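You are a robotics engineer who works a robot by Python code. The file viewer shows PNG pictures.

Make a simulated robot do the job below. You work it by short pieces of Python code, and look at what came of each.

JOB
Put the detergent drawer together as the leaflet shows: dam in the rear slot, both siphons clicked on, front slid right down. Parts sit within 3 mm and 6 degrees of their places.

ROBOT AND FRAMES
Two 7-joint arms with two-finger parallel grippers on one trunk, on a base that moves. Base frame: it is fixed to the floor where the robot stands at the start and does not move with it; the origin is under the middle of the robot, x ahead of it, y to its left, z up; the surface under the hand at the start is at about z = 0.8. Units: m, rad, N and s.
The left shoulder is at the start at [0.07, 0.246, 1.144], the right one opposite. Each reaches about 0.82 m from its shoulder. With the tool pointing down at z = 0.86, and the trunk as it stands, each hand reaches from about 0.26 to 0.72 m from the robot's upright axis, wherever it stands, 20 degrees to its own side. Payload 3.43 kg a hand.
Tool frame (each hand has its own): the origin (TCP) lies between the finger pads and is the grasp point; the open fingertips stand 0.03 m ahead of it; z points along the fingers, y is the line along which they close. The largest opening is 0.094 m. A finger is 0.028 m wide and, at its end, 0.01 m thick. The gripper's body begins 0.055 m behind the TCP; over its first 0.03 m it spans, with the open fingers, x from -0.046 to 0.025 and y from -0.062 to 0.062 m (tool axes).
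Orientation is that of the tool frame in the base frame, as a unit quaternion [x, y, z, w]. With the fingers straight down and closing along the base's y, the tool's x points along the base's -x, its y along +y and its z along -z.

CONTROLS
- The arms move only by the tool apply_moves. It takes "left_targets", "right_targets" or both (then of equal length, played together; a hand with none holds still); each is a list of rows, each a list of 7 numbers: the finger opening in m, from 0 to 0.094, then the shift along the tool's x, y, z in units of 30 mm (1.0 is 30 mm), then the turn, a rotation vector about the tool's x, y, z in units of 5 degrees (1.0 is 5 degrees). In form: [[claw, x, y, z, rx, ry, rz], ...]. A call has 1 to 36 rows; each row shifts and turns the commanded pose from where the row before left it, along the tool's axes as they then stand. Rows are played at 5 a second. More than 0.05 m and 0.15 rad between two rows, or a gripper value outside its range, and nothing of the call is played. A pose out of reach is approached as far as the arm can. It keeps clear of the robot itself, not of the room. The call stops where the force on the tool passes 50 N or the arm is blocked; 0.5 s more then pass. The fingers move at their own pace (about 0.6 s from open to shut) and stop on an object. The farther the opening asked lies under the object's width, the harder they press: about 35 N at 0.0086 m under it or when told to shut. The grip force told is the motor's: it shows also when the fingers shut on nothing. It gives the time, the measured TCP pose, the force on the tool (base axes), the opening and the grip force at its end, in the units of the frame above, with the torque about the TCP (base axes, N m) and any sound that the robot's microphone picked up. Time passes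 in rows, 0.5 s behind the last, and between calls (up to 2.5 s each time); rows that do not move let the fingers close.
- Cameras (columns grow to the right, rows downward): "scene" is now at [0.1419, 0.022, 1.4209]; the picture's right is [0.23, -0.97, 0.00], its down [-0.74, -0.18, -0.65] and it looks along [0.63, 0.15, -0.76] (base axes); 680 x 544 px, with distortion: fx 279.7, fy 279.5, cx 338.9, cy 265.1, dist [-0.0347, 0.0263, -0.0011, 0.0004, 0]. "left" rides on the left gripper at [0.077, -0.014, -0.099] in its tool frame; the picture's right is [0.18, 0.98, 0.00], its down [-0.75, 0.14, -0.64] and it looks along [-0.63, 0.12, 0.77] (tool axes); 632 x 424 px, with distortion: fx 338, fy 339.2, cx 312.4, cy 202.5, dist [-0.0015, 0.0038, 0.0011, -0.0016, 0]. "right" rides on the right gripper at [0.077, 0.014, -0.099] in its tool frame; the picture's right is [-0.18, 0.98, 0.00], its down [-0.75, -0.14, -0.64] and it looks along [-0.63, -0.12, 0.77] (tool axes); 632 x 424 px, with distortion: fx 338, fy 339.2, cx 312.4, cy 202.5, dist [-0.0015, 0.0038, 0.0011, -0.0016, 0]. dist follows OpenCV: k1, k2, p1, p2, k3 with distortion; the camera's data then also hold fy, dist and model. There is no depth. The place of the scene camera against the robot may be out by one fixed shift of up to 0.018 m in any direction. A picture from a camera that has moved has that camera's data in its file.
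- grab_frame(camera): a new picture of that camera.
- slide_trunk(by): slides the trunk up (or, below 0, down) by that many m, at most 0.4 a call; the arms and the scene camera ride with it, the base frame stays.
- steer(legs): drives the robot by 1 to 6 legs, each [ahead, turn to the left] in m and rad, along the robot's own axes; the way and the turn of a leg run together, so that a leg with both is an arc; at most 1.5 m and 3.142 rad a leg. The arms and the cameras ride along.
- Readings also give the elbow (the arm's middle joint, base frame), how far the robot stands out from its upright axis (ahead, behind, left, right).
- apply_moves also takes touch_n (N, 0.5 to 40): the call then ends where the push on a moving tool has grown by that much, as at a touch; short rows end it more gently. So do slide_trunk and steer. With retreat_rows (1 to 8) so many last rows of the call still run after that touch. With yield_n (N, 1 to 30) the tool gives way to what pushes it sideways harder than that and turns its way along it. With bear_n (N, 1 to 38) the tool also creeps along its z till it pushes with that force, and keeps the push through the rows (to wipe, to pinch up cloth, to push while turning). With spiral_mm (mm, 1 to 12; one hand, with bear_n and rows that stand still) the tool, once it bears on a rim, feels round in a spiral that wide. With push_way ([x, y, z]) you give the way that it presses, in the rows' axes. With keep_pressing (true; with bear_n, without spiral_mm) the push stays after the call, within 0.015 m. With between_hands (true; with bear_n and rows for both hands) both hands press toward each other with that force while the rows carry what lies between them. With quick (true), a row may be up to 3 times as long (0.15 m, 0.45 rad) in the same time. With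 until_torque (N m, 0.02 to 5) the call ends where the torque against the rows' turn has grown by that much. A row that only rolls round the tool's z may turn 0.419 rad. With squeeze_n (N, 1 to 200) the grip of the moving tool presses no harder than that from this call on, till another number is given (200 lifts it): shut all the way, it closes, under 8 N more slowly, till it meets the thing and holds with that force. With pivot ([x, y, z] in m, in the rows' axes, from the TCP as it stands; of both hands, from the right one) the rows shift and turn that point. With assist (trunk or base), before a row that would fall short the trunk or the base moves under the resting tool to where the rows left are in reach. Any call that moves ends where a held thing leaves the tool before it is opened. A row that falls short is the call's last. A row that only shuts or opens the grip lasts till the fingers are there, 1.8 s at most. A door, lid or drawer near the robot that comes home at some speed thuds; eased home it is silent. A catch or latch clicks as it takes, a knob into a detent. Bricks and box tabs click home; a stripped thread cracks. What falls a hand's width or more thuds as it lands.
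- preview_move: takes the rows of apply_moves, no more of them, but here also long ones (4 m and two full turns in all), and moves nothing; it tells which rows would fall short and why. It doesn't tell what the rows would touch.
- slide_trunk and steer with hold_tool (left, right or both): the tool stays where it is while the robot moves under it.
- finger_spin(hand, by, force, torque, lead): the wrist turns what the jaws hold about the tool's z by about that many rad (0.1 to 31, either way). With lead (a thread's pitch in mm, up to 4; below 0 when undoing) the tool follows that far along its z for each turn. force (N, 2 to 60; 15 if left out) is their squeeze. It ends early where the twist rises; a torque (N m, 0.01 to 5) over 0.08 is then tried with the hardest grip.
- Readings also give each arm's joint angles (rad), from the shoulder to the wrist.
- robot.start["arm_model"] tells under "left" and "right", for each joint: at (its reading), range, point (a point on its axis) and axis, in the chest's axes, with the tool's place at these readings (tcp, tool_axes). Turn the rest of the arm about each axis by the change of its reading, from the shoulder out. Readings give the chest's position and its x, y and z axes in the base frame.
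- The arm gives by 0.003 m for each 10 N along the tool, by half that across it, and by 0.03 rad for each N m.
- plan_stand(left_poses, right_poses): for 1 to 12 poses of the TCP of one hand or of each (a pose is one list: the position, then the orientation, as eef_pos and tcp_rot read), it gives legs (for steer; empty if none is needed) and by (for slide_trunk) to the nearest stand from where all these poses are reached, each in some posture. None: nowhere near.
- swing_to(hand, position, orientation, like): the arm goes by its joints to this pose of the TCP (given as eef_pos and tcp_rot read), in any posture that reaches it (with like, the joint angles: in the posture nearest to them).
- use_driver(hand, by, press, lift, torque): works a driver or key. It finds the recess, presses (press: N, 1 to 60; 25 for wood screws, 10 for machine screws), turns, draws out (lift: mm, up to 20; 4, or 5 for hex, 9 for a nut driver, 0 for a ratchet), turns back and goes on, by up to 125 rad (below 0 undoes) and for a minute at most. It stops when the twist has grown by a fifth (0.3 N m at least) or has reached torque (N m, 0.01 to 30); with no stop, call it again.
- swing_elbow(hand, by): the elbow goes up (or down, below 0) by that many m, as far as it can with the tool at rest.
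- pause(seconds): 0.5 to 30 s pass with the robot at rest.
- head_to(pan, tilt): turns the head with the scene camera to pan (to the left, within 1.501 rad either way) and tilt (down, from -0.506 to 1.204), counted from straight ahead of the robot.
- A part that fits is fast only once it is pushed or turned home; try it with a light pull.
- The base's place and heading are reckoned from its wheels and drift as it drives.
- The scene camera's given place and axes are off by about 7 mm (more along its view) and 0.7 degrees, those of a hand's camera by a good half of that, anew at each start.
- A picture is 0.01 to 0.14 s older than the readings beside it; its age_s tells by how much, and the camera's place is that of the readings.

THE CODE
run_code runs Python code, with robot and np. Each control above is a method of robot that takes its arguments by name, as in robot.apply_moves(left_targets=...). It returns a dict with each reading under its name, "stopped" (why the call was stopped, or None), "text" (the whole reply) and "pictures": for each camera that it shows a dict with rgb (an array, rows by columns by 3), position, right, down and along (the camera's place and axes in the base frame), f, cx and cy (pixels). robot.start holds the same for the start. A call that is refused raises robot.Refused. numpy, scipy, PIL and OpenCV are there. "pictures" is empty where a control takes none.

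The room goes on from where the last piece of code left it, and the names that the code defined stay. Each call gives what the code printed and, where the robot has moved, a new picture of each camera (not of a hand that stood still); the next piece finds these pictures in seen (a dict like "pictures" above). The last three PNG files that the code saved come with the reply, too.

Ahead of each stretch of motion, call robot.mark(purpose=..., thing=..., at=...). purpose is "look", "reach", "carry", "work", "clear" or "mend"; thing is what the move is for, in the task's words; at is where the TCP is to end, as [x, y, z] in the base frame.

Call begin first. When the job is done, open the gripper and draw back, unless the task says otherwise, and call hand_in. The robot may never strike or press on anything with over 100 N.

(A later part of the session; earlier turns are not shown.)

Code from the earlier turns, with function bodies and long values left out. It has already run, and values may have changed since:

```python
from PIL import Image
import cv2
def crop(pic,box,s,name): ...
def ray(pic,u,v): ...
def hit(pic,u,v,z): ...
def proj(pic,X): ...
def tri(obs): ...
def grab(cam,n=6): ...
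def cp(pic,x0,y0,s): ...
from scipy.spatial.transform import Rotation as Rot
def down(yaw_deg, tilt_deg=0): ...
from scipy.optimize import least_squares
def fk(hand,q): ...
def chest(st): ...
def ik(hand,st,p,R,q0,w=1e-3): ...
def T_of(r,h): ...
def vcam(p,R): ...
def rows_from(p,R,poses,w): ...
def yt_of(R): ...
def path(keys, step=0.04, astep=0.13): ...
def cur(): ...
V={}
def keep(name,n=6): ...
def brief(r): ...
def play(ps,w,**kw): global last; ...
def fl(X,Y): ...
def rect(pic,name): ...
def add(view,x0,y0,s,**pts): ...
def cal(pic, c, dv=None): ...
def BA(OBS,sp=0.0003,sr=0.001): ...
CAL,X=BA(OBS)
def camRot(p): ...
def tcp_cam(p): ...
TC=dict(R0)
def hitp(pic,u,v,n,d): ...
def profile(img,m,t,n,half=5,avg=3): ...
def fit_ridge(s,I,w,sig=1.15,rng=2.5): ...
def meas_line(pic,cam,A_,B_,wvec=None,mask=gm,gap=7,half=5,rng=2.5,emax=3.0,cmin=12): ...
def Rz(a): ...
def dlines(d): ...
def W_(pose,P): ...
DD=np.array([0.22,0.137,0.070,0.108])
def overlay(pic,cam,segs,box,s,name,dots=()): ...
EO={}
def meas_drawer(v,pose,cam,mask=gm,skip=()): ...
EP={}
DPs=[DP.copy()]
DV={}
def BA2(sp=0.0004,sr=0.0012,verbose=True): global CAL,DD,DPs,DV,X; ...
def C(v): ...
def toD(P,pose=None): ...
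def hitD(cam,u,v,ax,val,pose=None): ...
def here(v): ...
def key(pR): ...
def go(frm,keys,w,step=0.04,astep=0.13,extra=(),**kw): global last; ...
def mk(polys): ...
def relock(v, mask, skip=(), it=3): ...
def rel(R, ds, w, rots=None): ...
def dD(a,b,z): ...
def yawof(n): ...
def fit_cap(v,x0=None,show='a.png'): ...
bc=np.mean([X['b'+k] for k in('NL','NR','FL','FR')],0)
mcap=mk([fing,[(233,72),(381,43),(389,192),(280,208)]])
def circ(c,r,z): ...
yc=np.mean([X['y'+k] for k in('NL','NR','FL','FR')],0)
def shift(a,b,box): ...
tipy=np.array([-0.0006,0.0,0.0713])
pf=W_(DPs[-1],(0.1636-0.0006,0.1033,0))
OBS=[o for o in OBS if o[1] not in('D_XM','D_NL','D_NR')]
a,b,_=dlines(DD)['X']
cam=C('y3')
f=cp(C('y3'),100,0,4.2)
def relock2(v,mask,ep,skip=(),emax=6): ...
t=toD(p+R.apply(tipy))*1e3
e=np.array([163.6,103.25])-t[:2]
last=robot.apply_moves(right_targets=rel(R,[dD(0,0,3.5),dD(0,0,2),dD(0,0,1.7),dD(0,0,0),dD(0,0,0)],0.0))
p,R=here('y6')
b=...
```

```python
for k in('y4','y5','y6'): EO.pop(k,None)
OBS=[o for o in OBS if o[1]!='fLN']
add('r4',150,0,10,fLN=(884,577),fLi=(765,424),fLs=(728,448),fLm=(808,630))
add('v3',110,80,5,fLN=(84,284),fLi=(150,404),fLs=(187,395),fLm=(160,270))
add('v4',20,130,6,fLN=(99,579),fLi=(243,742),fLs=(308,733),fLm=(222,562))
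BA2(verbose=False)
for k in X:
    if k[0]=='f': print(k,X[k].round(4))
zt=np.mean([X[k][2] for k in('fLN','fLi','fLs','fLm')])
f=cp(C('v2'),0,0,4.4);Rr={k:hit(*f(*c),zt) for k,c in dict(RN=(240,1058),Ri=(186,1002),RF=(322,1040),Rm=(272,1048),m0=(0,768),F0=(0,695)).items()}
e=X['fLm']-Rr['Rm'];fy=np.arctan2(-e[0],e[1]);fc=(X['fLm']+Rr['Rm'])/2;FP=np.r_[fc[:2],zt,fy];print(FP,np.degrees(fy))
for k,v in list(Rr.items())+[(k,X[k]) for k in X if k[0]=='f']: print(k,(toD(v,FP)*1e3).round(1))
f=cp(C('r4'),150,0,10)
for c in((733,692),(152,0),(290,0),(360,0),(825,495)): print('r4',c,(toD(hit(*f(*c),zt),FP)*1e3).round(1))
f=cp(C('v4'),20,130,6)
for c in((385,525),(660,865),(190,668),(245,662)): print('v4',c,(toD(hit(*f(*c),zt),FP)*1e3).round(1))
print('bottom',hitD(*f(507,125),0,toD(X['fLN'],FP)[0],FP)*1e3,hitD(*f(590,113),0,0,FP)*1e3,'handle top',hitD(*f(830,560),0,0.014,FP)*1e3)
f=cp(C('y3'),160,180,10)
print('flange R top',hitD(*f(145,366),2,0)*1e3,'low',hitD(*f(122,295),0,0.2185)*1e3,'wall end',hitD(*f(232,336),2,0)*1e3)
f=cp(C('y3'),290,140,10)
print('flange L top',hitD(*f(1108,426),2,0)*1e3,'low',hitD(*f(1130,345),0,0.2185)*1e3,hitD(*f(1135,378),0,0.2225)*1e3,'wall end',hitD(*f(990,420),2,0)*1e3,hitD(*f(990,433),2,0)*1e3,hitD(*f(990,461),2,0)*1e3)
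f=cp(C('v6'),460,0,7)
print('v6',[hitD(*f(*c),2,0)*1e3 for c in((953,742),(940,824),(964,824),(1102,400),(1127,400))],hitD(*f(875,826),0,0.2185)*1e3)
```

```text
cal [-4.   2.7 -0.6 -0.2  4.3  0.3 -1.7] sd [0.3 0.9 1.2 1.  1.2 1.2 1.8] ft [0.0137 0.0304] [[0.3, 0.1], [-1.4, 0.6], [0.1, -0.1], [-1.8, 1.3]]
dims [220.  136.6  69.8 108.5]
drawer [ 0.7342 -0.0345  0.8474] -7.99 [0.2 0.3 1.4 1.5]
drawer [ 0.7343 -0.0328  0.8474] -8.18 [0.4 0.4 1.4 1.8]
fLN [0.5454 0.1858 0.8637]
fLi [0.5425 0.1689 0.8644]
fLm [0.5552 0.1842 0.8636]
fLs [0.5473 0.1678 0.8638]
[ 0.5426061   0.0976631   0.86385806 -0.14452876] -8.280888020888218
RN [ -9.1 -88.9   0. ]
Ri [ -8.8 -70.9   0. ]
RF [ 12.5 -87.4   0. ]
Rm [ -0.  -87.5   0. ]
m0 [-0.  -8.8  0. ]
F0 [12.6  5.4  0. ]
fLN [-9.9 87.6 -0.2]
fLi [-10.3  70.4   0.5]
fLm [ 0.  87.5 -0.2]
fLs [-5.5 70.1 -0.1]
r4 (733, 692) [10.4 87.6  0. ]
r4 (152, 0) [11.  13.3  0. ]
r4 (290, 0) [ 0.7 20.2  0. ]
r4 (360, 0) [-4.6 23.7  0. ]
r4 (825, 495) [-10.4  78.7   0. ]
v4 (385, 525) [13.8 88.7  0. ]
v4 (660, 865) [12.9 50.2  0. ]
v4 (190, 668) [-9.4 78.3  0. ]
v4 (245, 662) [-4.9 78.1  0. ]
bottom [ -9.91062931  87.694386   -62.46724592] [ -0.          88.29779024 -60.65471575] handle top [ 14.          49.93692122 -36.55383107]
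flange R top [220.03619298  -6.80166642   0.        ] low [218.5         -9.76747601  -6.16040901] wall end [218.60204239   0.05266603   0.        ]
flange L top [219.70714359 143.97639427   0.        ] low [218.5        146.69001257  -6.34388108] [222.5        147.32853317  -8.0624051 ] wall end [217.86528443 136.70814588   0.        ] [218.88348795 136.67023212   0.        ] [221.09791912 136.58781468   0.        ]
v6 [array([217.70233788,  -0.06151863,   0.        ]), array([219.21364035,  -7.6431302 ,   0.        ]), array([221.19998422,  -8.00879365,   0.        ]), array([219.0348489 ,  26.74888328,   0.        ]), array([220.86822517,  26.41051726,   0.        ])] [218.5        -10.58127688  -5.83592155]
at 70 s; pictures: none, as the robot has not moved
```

```python
gp=W_(FP,(0.0035,0,0));gy=np.degrees(FP[3])-90;ip=W_(DPs[-1],(0.22615,0.0683,0));print(gp,ip)
h=here('y6')
keys=[[h[0][0],h[0][1],0.905,-8.2,0],[0.82,0.06,0.935,-30,0],[0.62,0.09,0.94,-85,0],[gp[0],gp[1],0.922,gy,0]]
ps=path([key(h)]+keys,0.04,0.14);more=path([keys[-1],[gp[0],gp[1],0.883,gy,0]])+path([[gp[0],gp[1],0.883,gy,0],[0.6,0.09,0.96,gy,0],[ip[0],ip[1],0.955,gy,0],[ip[0],ip[1],0.878,gy,0]],0.045)
t=robot.preview_move(right_targets=rows_from(*h,ps+more[1::2]+more[-1:],0.05))['text'];print(len(ps),t)
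if 'every row' in t:
    robot.mark(purpose="clear",thing="yellow siphon",at=[h[0][0],h[0][1],0.905])
    last=robot.apply_moves(right_targets=rel(h[1],[dD(0,0,-1.4)],0.024)+[[0.024,0,0,0,0,0,0]]);brief(last)
    keep('y7',4);relock2('y7',mcap,1);h=here('y7')
    if last['right_width']>0.018:
        robot.mark(purpose="reach",thing="front",at=[gp[0],gp[1],0.883])
        ps=path([key(h)]+keys,0.034,0.14);ws=np.interp(np.arange(len(ps)),[1,len(ps)-4],[0.024,0.06])
        last=robot.apply_moves(right_targets=rows_from(*h,ps,ws));brief(last)
        keep('f1');crop(V['f1'],(130,0,632,280),2.7,'a.png');print(key(here('f1')))
        S9=grab('scene');crop(S9,(260,200,380,310),9,'b.png')
```

```text
[0.54606961 0.097159   0.86385806] [0.96783798 0.002665   0.84736304]
14 every row is in reach
stop: None | p [0.9102 0.0458 0.8742] yaw -8.02 tilt 0.20 roll 0.36 w 0.0241 gf 0.0 F [0.4, -0.2, -0.2] T [0.01, 0.06, -0.01]
  q [1.009, 1.295, 2.068, 1.192, 0.906, 1.765, -2.663] elbow [0.6769, -0.1921, 1.0992] chest [0.149, -0.0615, 1.1434]
  > right joints allow a turn about the tool's z of: [5.76, -0.349]
y7 {'R': 96, 'Lf': 51, 'M': 54, 'N': 0, 'F': 0, 'X': 19} [-0.2  0.   0.1 -0.2  1.3 -1.3] rms 0.15
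stop: None | p [0.5457 0.0974 0.921 ] yaw -98.35 tilt 0.22 roll 0.26 w 0.0599 gf 0.0 F [0.5, -0.5, 0.5] T [0.02, 0.01, 0.0]
  q [0.923, 1.365, 2.11, 2.428, 0.775, 1.962, -0.024] elbow [0.6705, -0.2126, 1.1083] chest [0.1489, -0.0616, 1.1438]
  > right joints allow a turn about the tool's z of: [3.142, -2.967]
[np.float64(0.5467909180859597), np.float64(0.09703924280493259), np.float64(0.9200565958197345), np.float64(-98.45022576945208), np.float64(0.2231767026215893)]
at 74 s; pictures: scene, right, a.png, b.png
```

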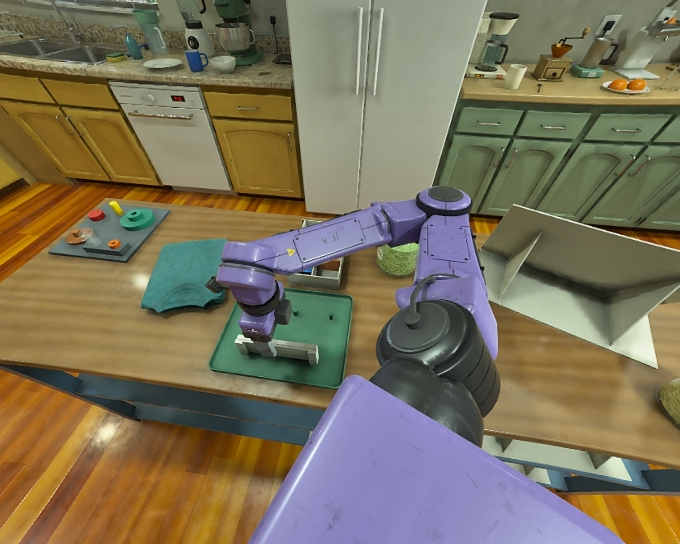

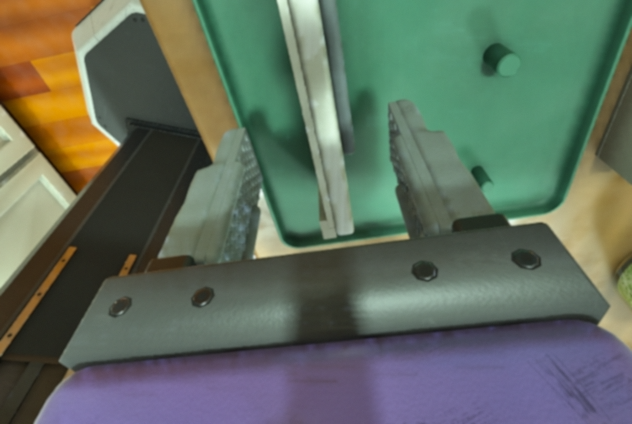

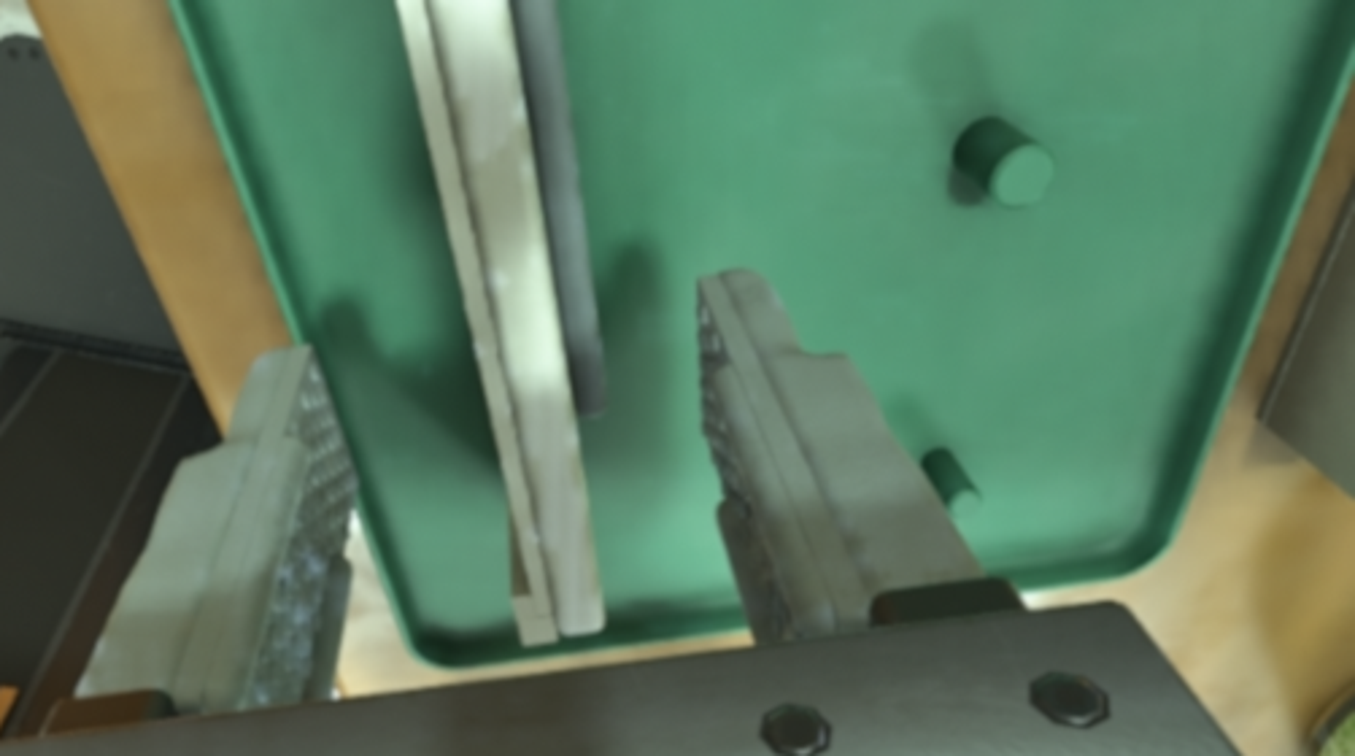

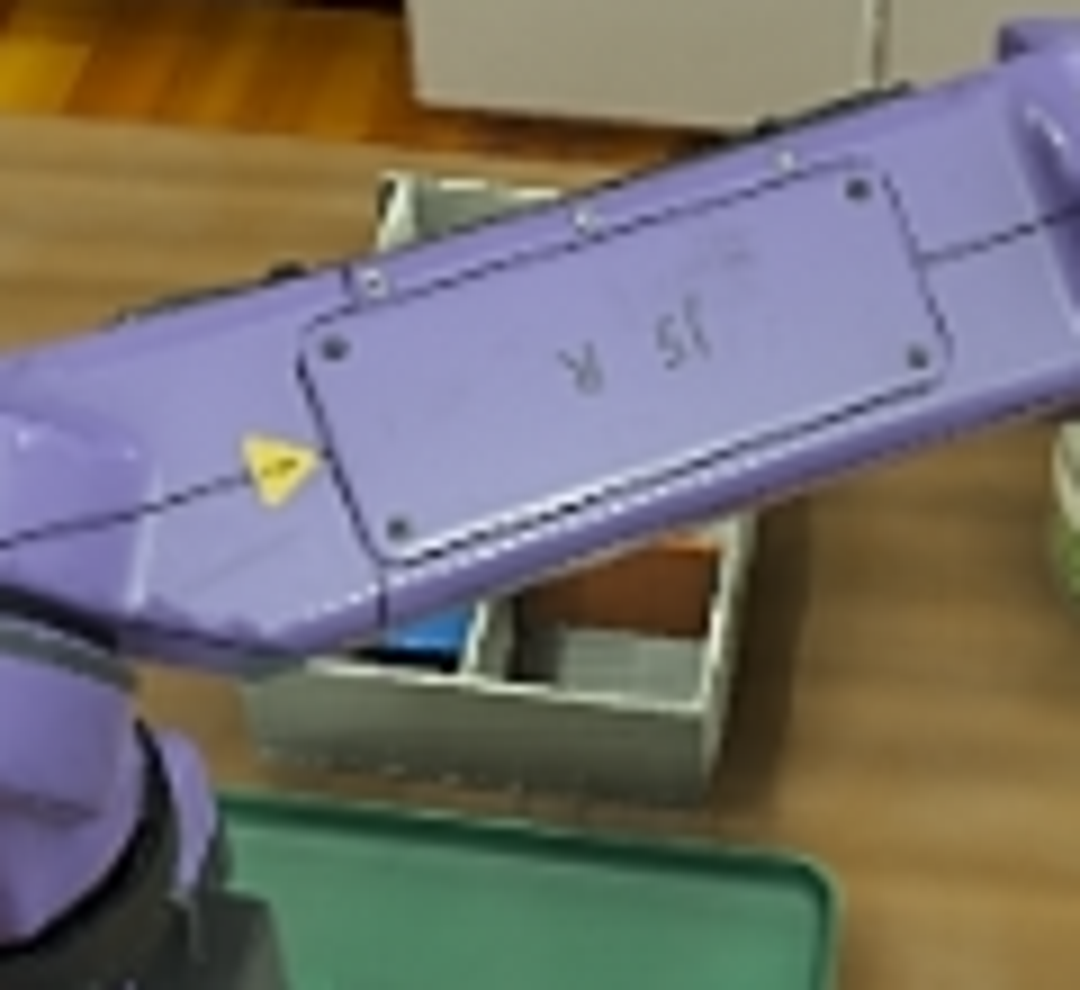

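```python
add('f1',130,0,2.7,fRN=(525,645),fRi=(511,597),pegB=(963,503))
add('v2',0,0,4.4,fRN=(240,1057),fRi=(186,1002));add('y1',100,0,3,pegB=(195,380))
DPs.append(DPs[1].copy());EP['y7']=2
BA2(verbose=False);print(DV['f1']*1e3)
for k in X:
    if k[0] in 'fp': print(k,X[k].round(4),(toD(X[k],FP)*1e3).round(1))
f=cp(C('f1'),130,0,2.7)
for c in((396,0),(427,0),(512,0),(525,645),(511,597),(558,638),(531,595),(605,615)): print(c,(toD(hit(*f(*c),FP[2]),FP)*1e3).round(1))
print('peg',hit(*f(1023,177),X['pegB'][2]),yc,bc)
print('handle end',hitD(*f(595,415),2,-0.0365,FP)*1e3)
h=here('f1');print(key(h),toD(h[0],FP)*1e3)
```

```text
cal [-4.   2.7 -0.6 -0.   3.7  0.8 -0.6] sd [0.2 0.9 1.2 1.  1.1 1.1 1.6] ft [0.0137 0.0304] [[0.2, 0.1], [-1.3, 0.5], [-0.0, -0.1], [-1.6, 1.1]]
dims [219.8 136.5  69.7 108.4]
drawer [ 0.7342 -0.0344  0.8473] -8.04 [0.2 0.3 1.4 1.4]
drawer [ 0.7344 -0.0326  0.8473] -8.21 [0.4 0.4 1.4 1.7]
drawer [ 0.7349 -0.0327  0.8473] -8.15 [0.5 0.6 1.4 2. ]
[-0.39067411 -0.21850134  0.13568398 -0.49788895  0.78889908 -0.53190293]
fLN [0.5457 0.1858 0.8635] [-9.7 87.7 -0.3]
fLi [0.5428 0.1689 0.8643] [-10.1  70.5   0.4]
fLm [0.5555 0.1842 0.8635] [ 0.3 87.5 -0.3]
fLs [0.5476 0.1678 0.8636] [-5.2 70.2 -0.2]
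fRN [0.5224 0.0122 0.8641] [ -7.7 -87.5   0.2]
fRi [0.5242 0.029  0.8639] [ -8.3 -70.6   0. ]
pegB [ 0.6422 -0.0174  0.8209] [115.1 -99.5 -43. ]
(396, 0) [-4.  53.2  0. ]
(427, 0) [ 0.5 52.4  0. ]
(512, 0) [13.1 50.   0. ]
(525, 645) [ -7.7 -87.4   0. ]
(511, 597) [ -8.3 -70.7   0. ]
(558, 638) [  0.7 -86.6   0. ]
(531, 595) [ -3.5 -71.    0. ]
(605, 615) [ 13.  -80.9   0. ]
peg [0.6554917  0.07123654 0.82085794] [0.65450528 0.07176148 0.83796232] [ 0.64226    -0.01773294  0.83713648]
handle end [ 17.6957127  -47.84945246 -36.5       ]
[np.float64(0.5462826221621226), np.float64(0.09678493628647362), np.float64(0.9202492750405857), np.float64(-98.48060871934278), np.float64(0.25804671769546295)] [ 3.76467045 -0.33948843 56.3912133 ]
at 74 s; pictures: none, as the robot has not moved
```

```python
gp=W_(FP,(0.0046,0,0))
go(h,[[gp[0],gp[1],0.8828,-98.15,0]],(0.06,0.03),step=0.015)
keep('f2');crop(V['f2'],(200,0,460,270),4,'a.png');print(key(here('f2')))
f=cp(cal(TC,CAL),0,0,1)
p,R=here('f2');print(toD(p,FP)*1e3)
segs=[W_(FP,[(-0.0038,0.07,0),(-0.0038,-0.0706,0),(-0.0083,-0.0706,0),(-0.008,-0.0875,0),(0.013,-0.0875,0),(0.013,0.07,0)]),circ(hit(*cp(C('f1'),130,0,2.7)(1023,177),0.8209),0.0065,0.8209)]
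overlay(V['f2'],C('f2'),segs,(200,0,632,280),3.2,'b.png')
```

```text
stop: None | p [0.5469 0.0981 0.8837] yaw -97.79 tilt -0.14 roll -0.33 w 0.03 gf 0.0 F [0.6, 0.0, 0.0] T [0.0, 0.0, 0.0]
  q [0.859, 1.361, 2.047, 2.402, 0.738, 1.836, 0.016] elbow [0.6693, -0.2133, 1.0961] chest [0.1489, -0.0614, 1.1438]
  > right joints allow a turn about the tool's z of: [3.142, -2.967]
[np.float64(0.5479117203540042), np.float64(0.09750257075667668), np.float64(0.8840569018097595), np.float64(-97.88394546726798), np.float64(-0.1753599398401954)]
[ 5.27342537  0.60529659 20.19884007]
at 75 s; pictures: scene, right, a.png, b.png
```

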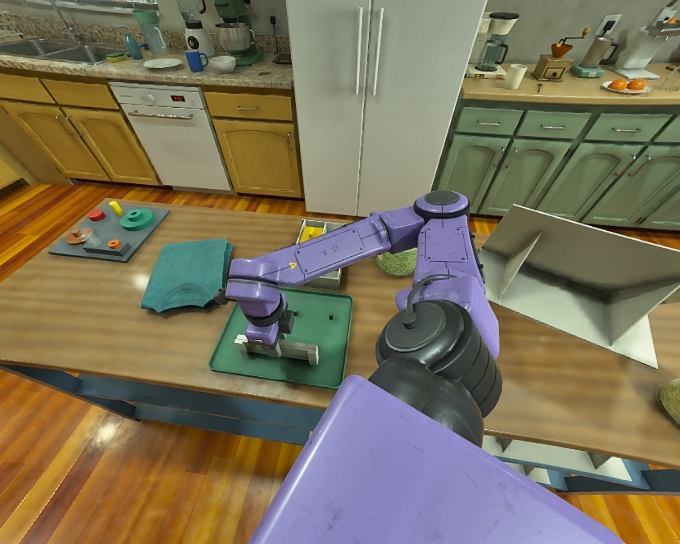

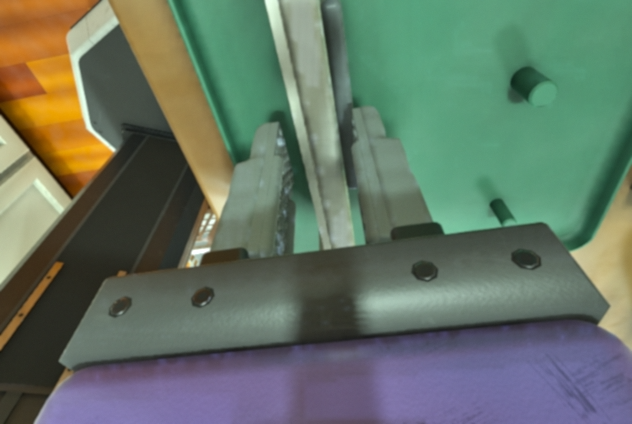

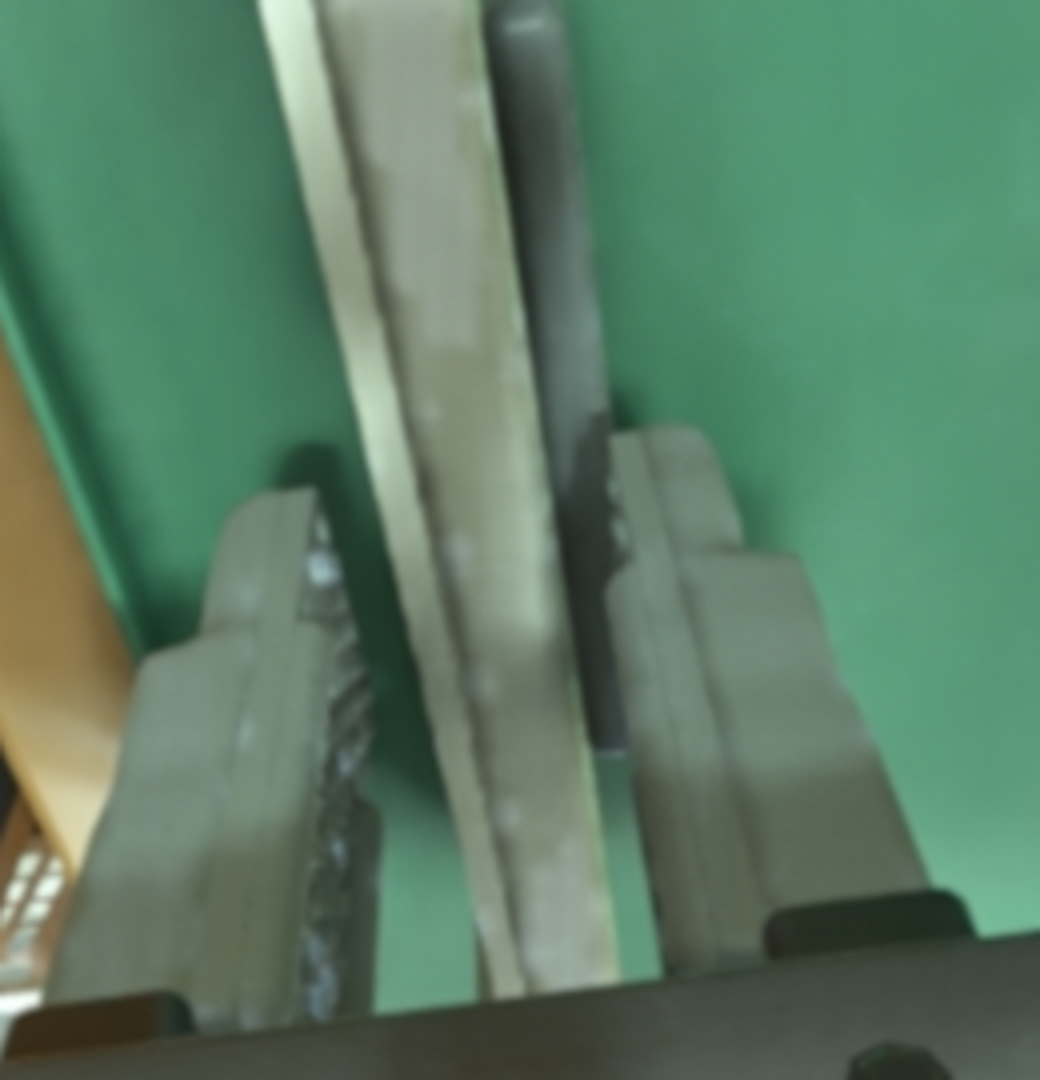

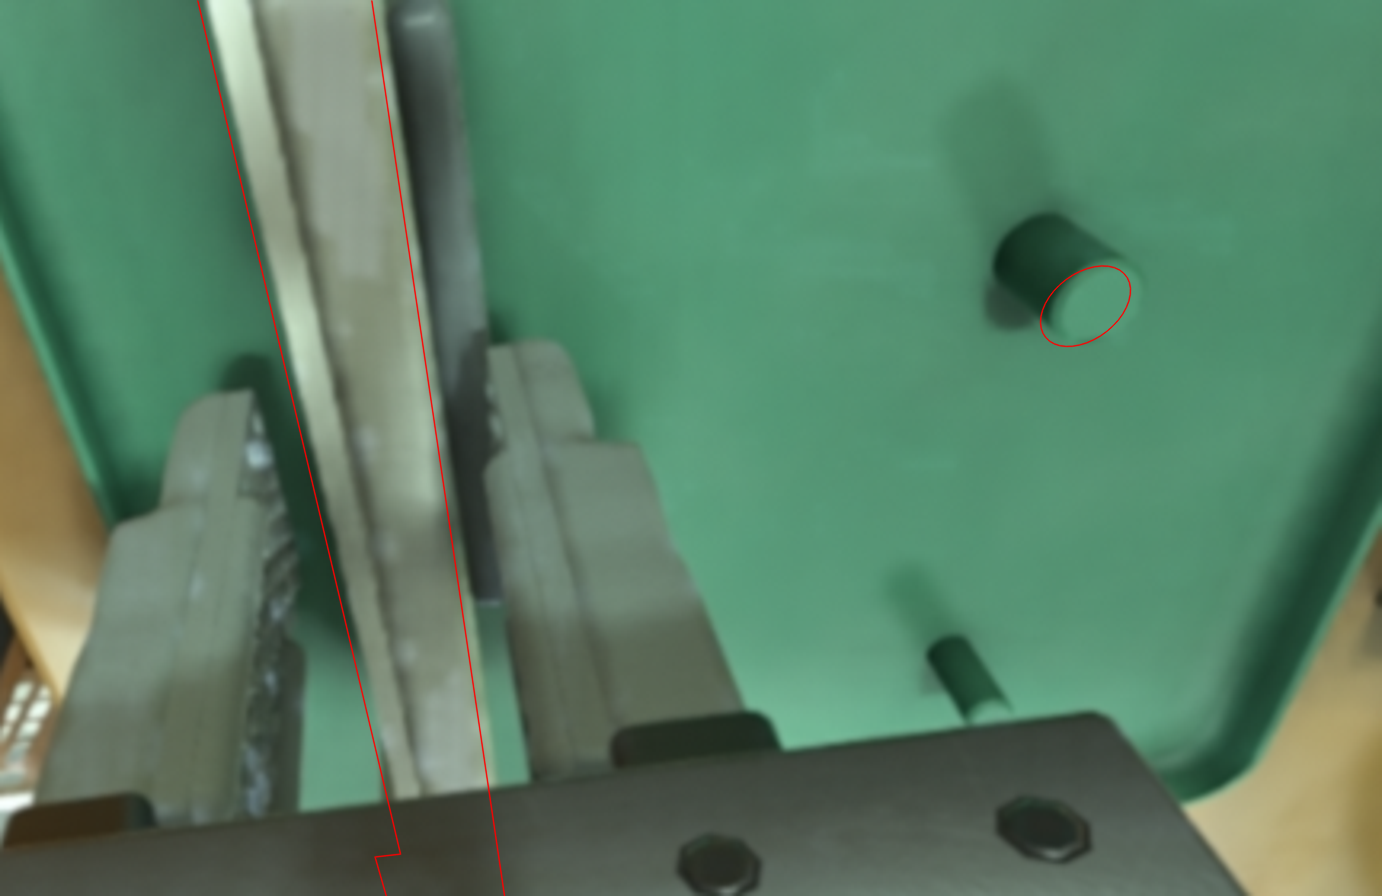

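```python
last=robot.apply_moves(right_targets=[[0,0,0,0,0,0,0]]);brief(last)
keep('f3')
pegY=hit(*cp(C('f1'),130,0,2.7)(1023,177),0.8209)
pegYb=hit(*cp(C('f1'),130,0,2.7)(988,151),0.8013);pegBb=hit(*cp(C('f1'),130,0,2.7)(939,448),0.8013)
obs=np.array([[200+x/3.2-.5,y/3.2-.5] for x,y in((1097,301),(1039,255),(952,636))])
def front_edges(v,cam,T,mask=None):
    o=[]
    for j,a in enumerate((-0.0038,0.013)):
        for b0,b1 in((0.058,0.024),(-0.02,-0.055)):
            A_=np.array([a,b0,0]);B_=np.array([a,b1,0])
            o+=[(A_*(1-m[0])+B_*m[0],m[1],m[2],j) for m in meas_line(V[v],cam,T(A_),T(B_),None,mask=mask,gap=6,half=7,rng=5,emax=14)]
    return o
o=front_edges('f2',C('f2'),lambda P:W_(FP,P))
g=lambda d:np.r_[(proj(cal(V['f2'],CAL,d),[pegY,pegYb,pegBb])-obs).ravel()/0.4,np.sum((proj(cal(V['f2'],CAL,d),W_(FP,[m[0] for m in o]))-[m[1] for m in o])*[m[2] for m in o],1)/1.5,d/([0.001]*3+[0.0015]*3)]
s=least_squares(g,np.zeros(6),x_scale=1e-3,loss='soft_l1');DV['f2']=s.x;print(s.x*1e3,s.fun[:6]*.4,len(o))
p,R=here('f2');print(toD(p,FP)*1e3,key((p,R)),np.degrees(np.arcsin(R.apply([0,1,0])[2])))
FT_p=R.inv().apply(FP[:3]-p);FT_R=R.inv()*Rot.from_euler('z',FP[3]);print(FT_p*1e3,FT_R.as_matrix())
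for n,b in dict(handle=(318,0,345,30),peg=(500,55,570,115)).items(): print(n,shift(V['f2'],V['f3'],b))
crop(V['f3'],(200,0,460,270),4,'a.png')
```

```text
stop: None | p [0.5469 0.098  0.8836] yaw -97.79 tilt -0.14 roll -0.33 w 0.0153 gf 35.4 F [-0.6, -0.9, 0.7] T [0.11, 0.03, 0.02]
  q [0.859, 1.361, 2.047, 2.402, 0.738, 1.834, 0.016] elbow [0.6696, -0.2141, 1.0963] chest [0.1488, -0.0616, 1.1438]
  > right joints allow a turn about the tool's z of: [3.142, -2.967]
[-1.0994113  -0.60385473 -0.29033871 -0.23982385  0.13958637 -2.3856756 ] [-0.33812071 -0.24319436  0.33555505  0.91911268  0.07173005 -0.17354484] 53
[ 4.07944976 -0.14135836 19.92972844] [np.float64(0.5466226554605), np.float64(0.09693566418526015), np.float64(0.883787790177833), np.float64(-98.02072695531821), np.float64(-0.16064424193521626)] -0.36255973899219324
[ 0.10393119 -3.95257248 19.95550894] [[-0.00452289  0.99998584  0.00280366]
 [ 0.99996967  0.00454056 -0.00632782]
 [-0.00634046  0.00277495 -0.99997605]]
handle [0.03 1.09]
peg [0.76 0.7 ]
at 76 s; pictures: scene, right, a.png
```

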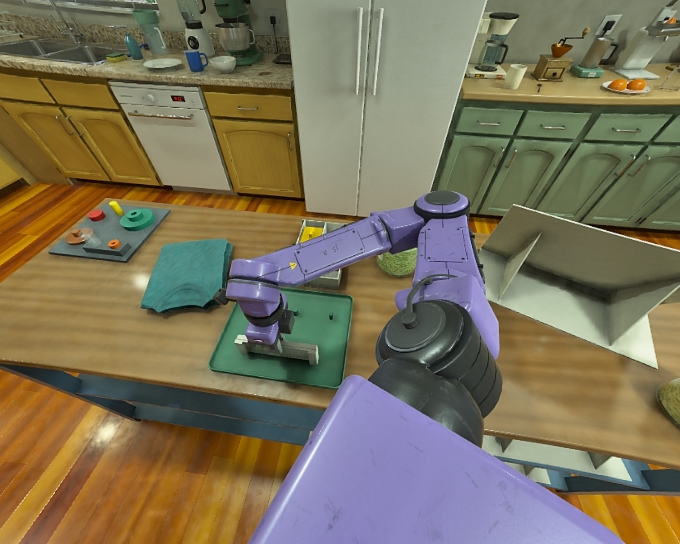

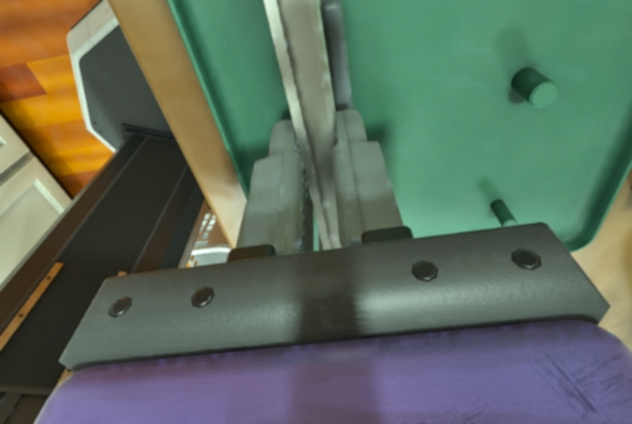

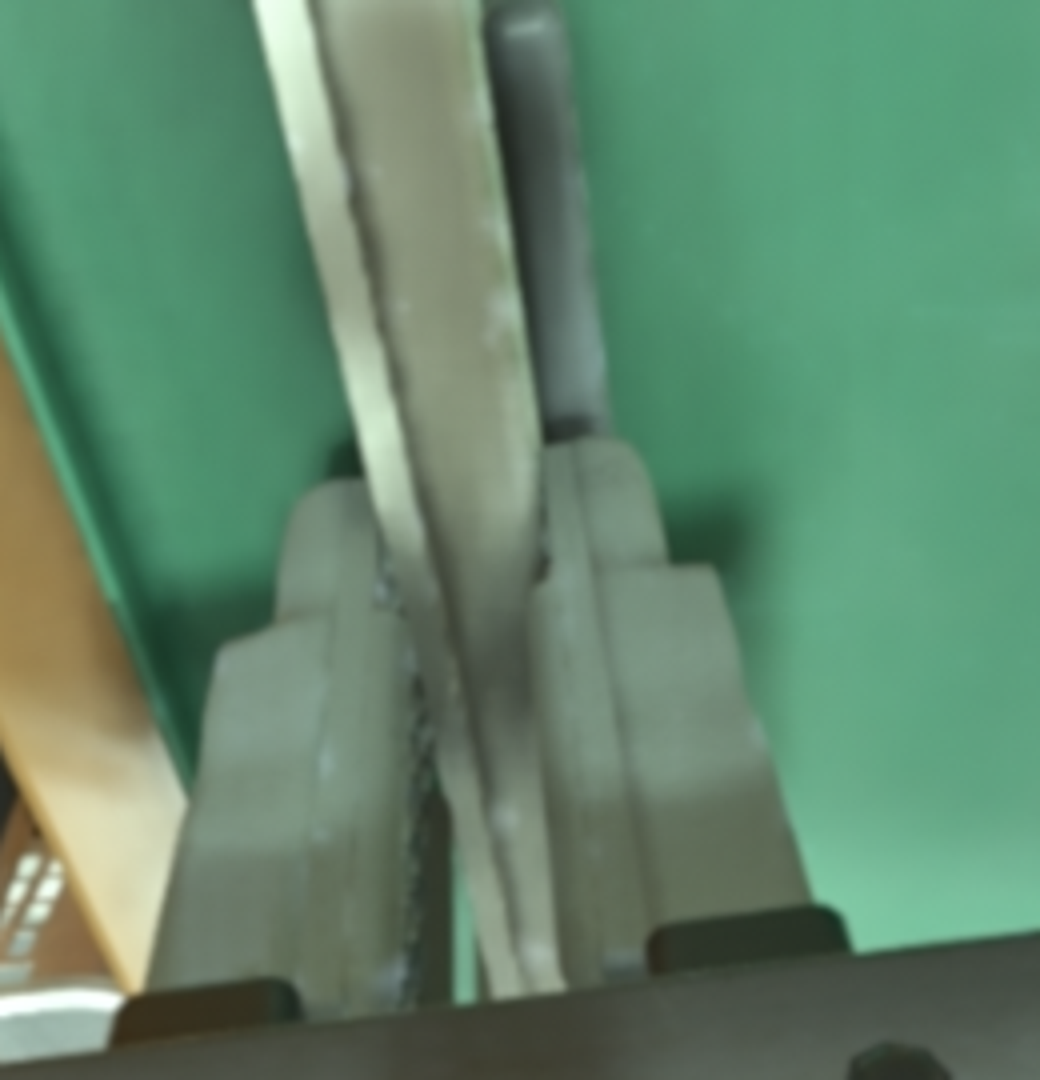

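```python
h=(p,R);yw=np.degrees(DPs[-1][3])-90;ip=W_(DPs[-1],(0.226,0.0684,0))
robot.mark(purpose="carry",thing="front",at=[ip[0],ip[1],0.88])
go(h,[[p[0]+0.003,p[1],0.905,yw,0],[0.66,0.065,0.96,yw,0],[ip[0]-0.045,ip[1]+0.007,0.96,yw,0],[ip[0],ip[1],0.937,yw,0]],0.0,step=0.03)
keep('f4');crop(V['f4'],(0,0,460,280),3,'a.png');print(ip,key(here('f4')))
S10=grab('scene');crop(S10,(280,180,380,290),10,'b.png')
```

```text
stop: None | p [0.9687 0.0032 0.9389] yaw -97.70 tilt -0.16 roll -0.01 w 0.015 gf 35.0 F [0.2, -0.3, -1.4] T [-0.02, 0.04, 0.0]
  q [1.199, 1.234, 2.103, 0.888, 0.707, 1.995, -1.461] elbow [0.6787, -0.172, 1.114] chest [0.149, -0.0615, 1.1435]
  > right joints allow a turn about the tool's z of: [4.538, -1.571]
[0.96826666 0.002925   0.84729116] [np.float64(0.9691969802497361), np.float64(0.003119746586770958), np.float64(0.9365731564474996), np.float64(-97.8563945774307), np.float64(-0.3080117357845304)]
at 80 s; pictures: scene, right, a.png, b.png
```

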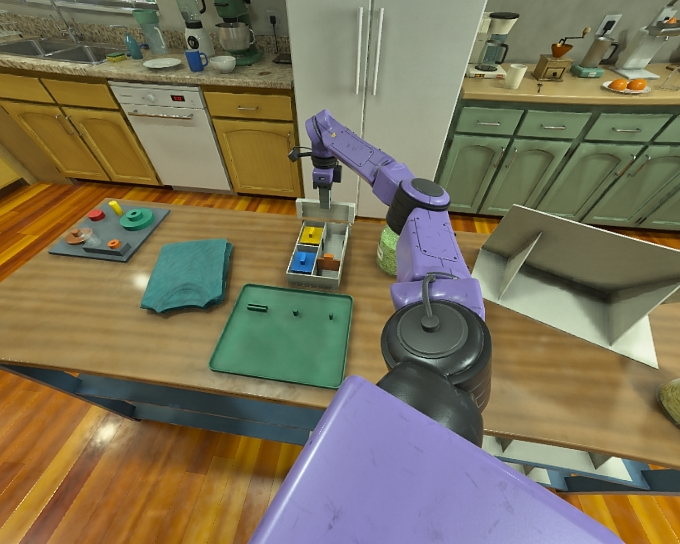

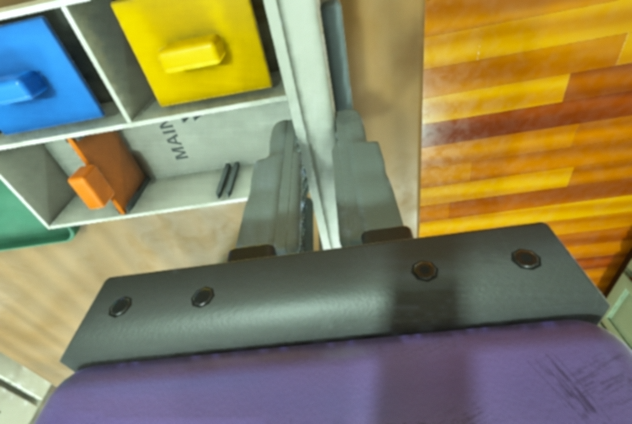

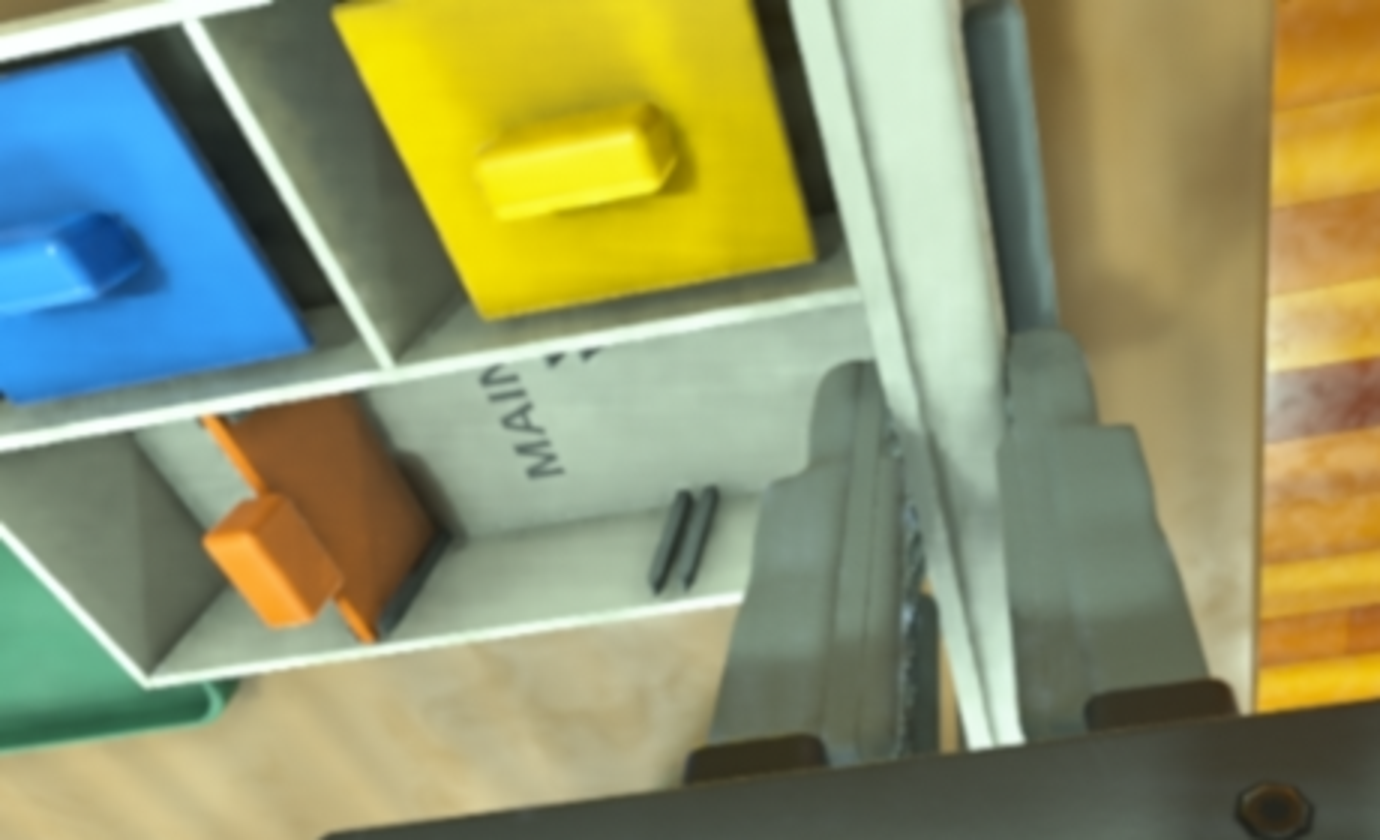

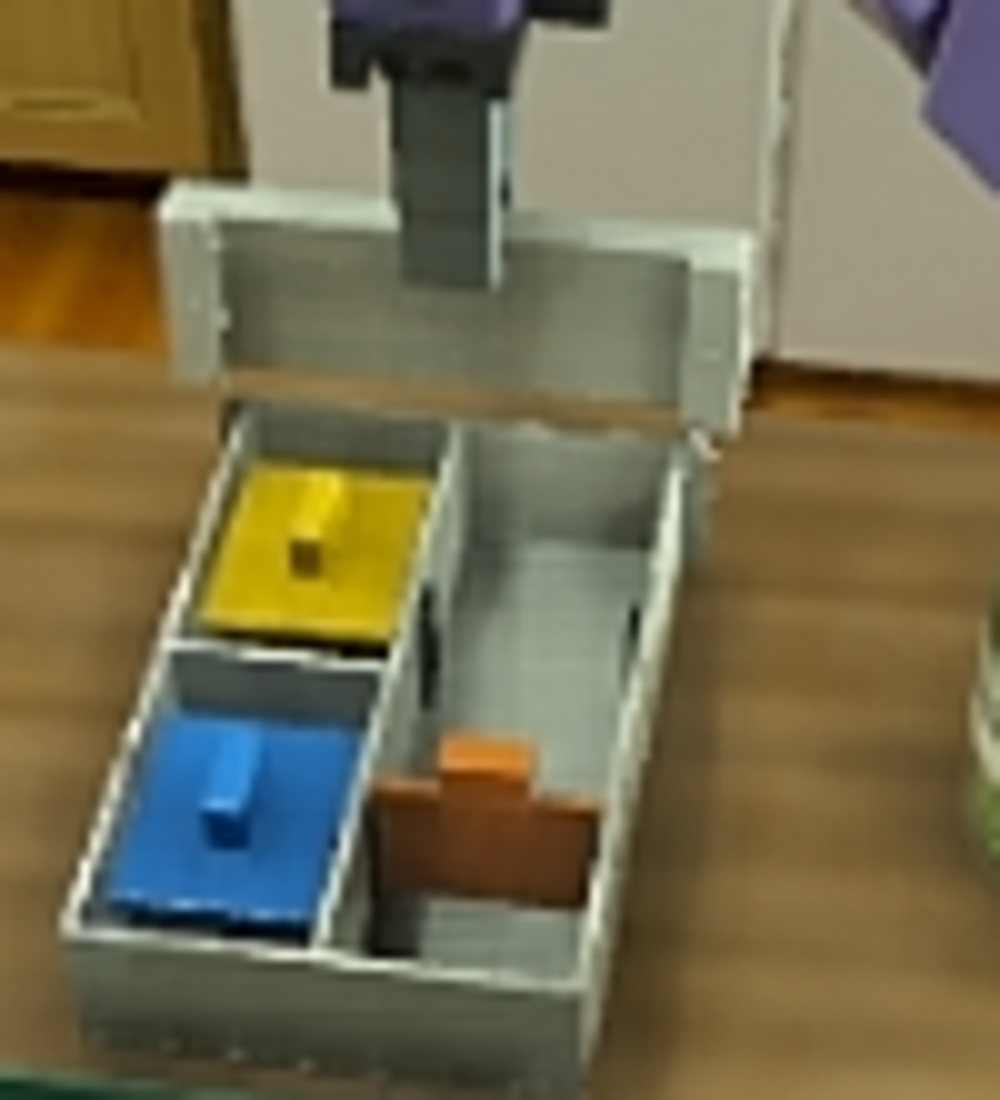

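```python
mfr=mk([[(228,262),(255,160),(272,120),(360,108),(380,145),(410,240)],[(262,0),(345,0),(355,110),(292,125)]])
cv2.rectangle(mfr,(62,130),(135,220),1,-1)
relock2('f4',mfr,2,skip=('F',))
p,R=here('f4');print('tcp',toD(p)*1e3,key((p,R)),np.degrees(np.arcsin(R.apply([0,1,0])[2])))
segs=[W_(DPs[-1],[a,b]) for a,b,_ in dlines(DD).values()]
overlay(V['f4'],C('f4'),segs,(0,0,400,260),3.4,'b.png',[x[2] for x in EO['f4']])
def strip(vs,box,s): return np.hstack([np.array(Image.fromarray(V[v]['rgb']).crop(box).resize(((box[2]-box[0])*s,(box[3]-box[1])*s),Image.BICUBIC)) for v in vs])
Image.fromarray(np.vstack([strip(('f2','f3','f4'),(258,0,352,70),5),strip(('f2','f3','f4'),(280,140,374,260),5)])).save('a.png')
```

```text
f4 {'R': 28, 'Lf': 8, 'M': 48, 'N': 13, 'F': 0, 'X': 22} [ 0.3  1.   1.6  0.6  3.  -1.9] rms 0.09
tcp [226.63493468  69.78432934  90.90474522] [np.float64(0.9690914891002117), np.float64(0.004205300518488206), np.float64(0.9381959098346613), np.float64(-97.9679251218587), np.float64(-0.3196445985130059)] -0.11260505615319796
at 80 s; pictures: b.png, a.png
```

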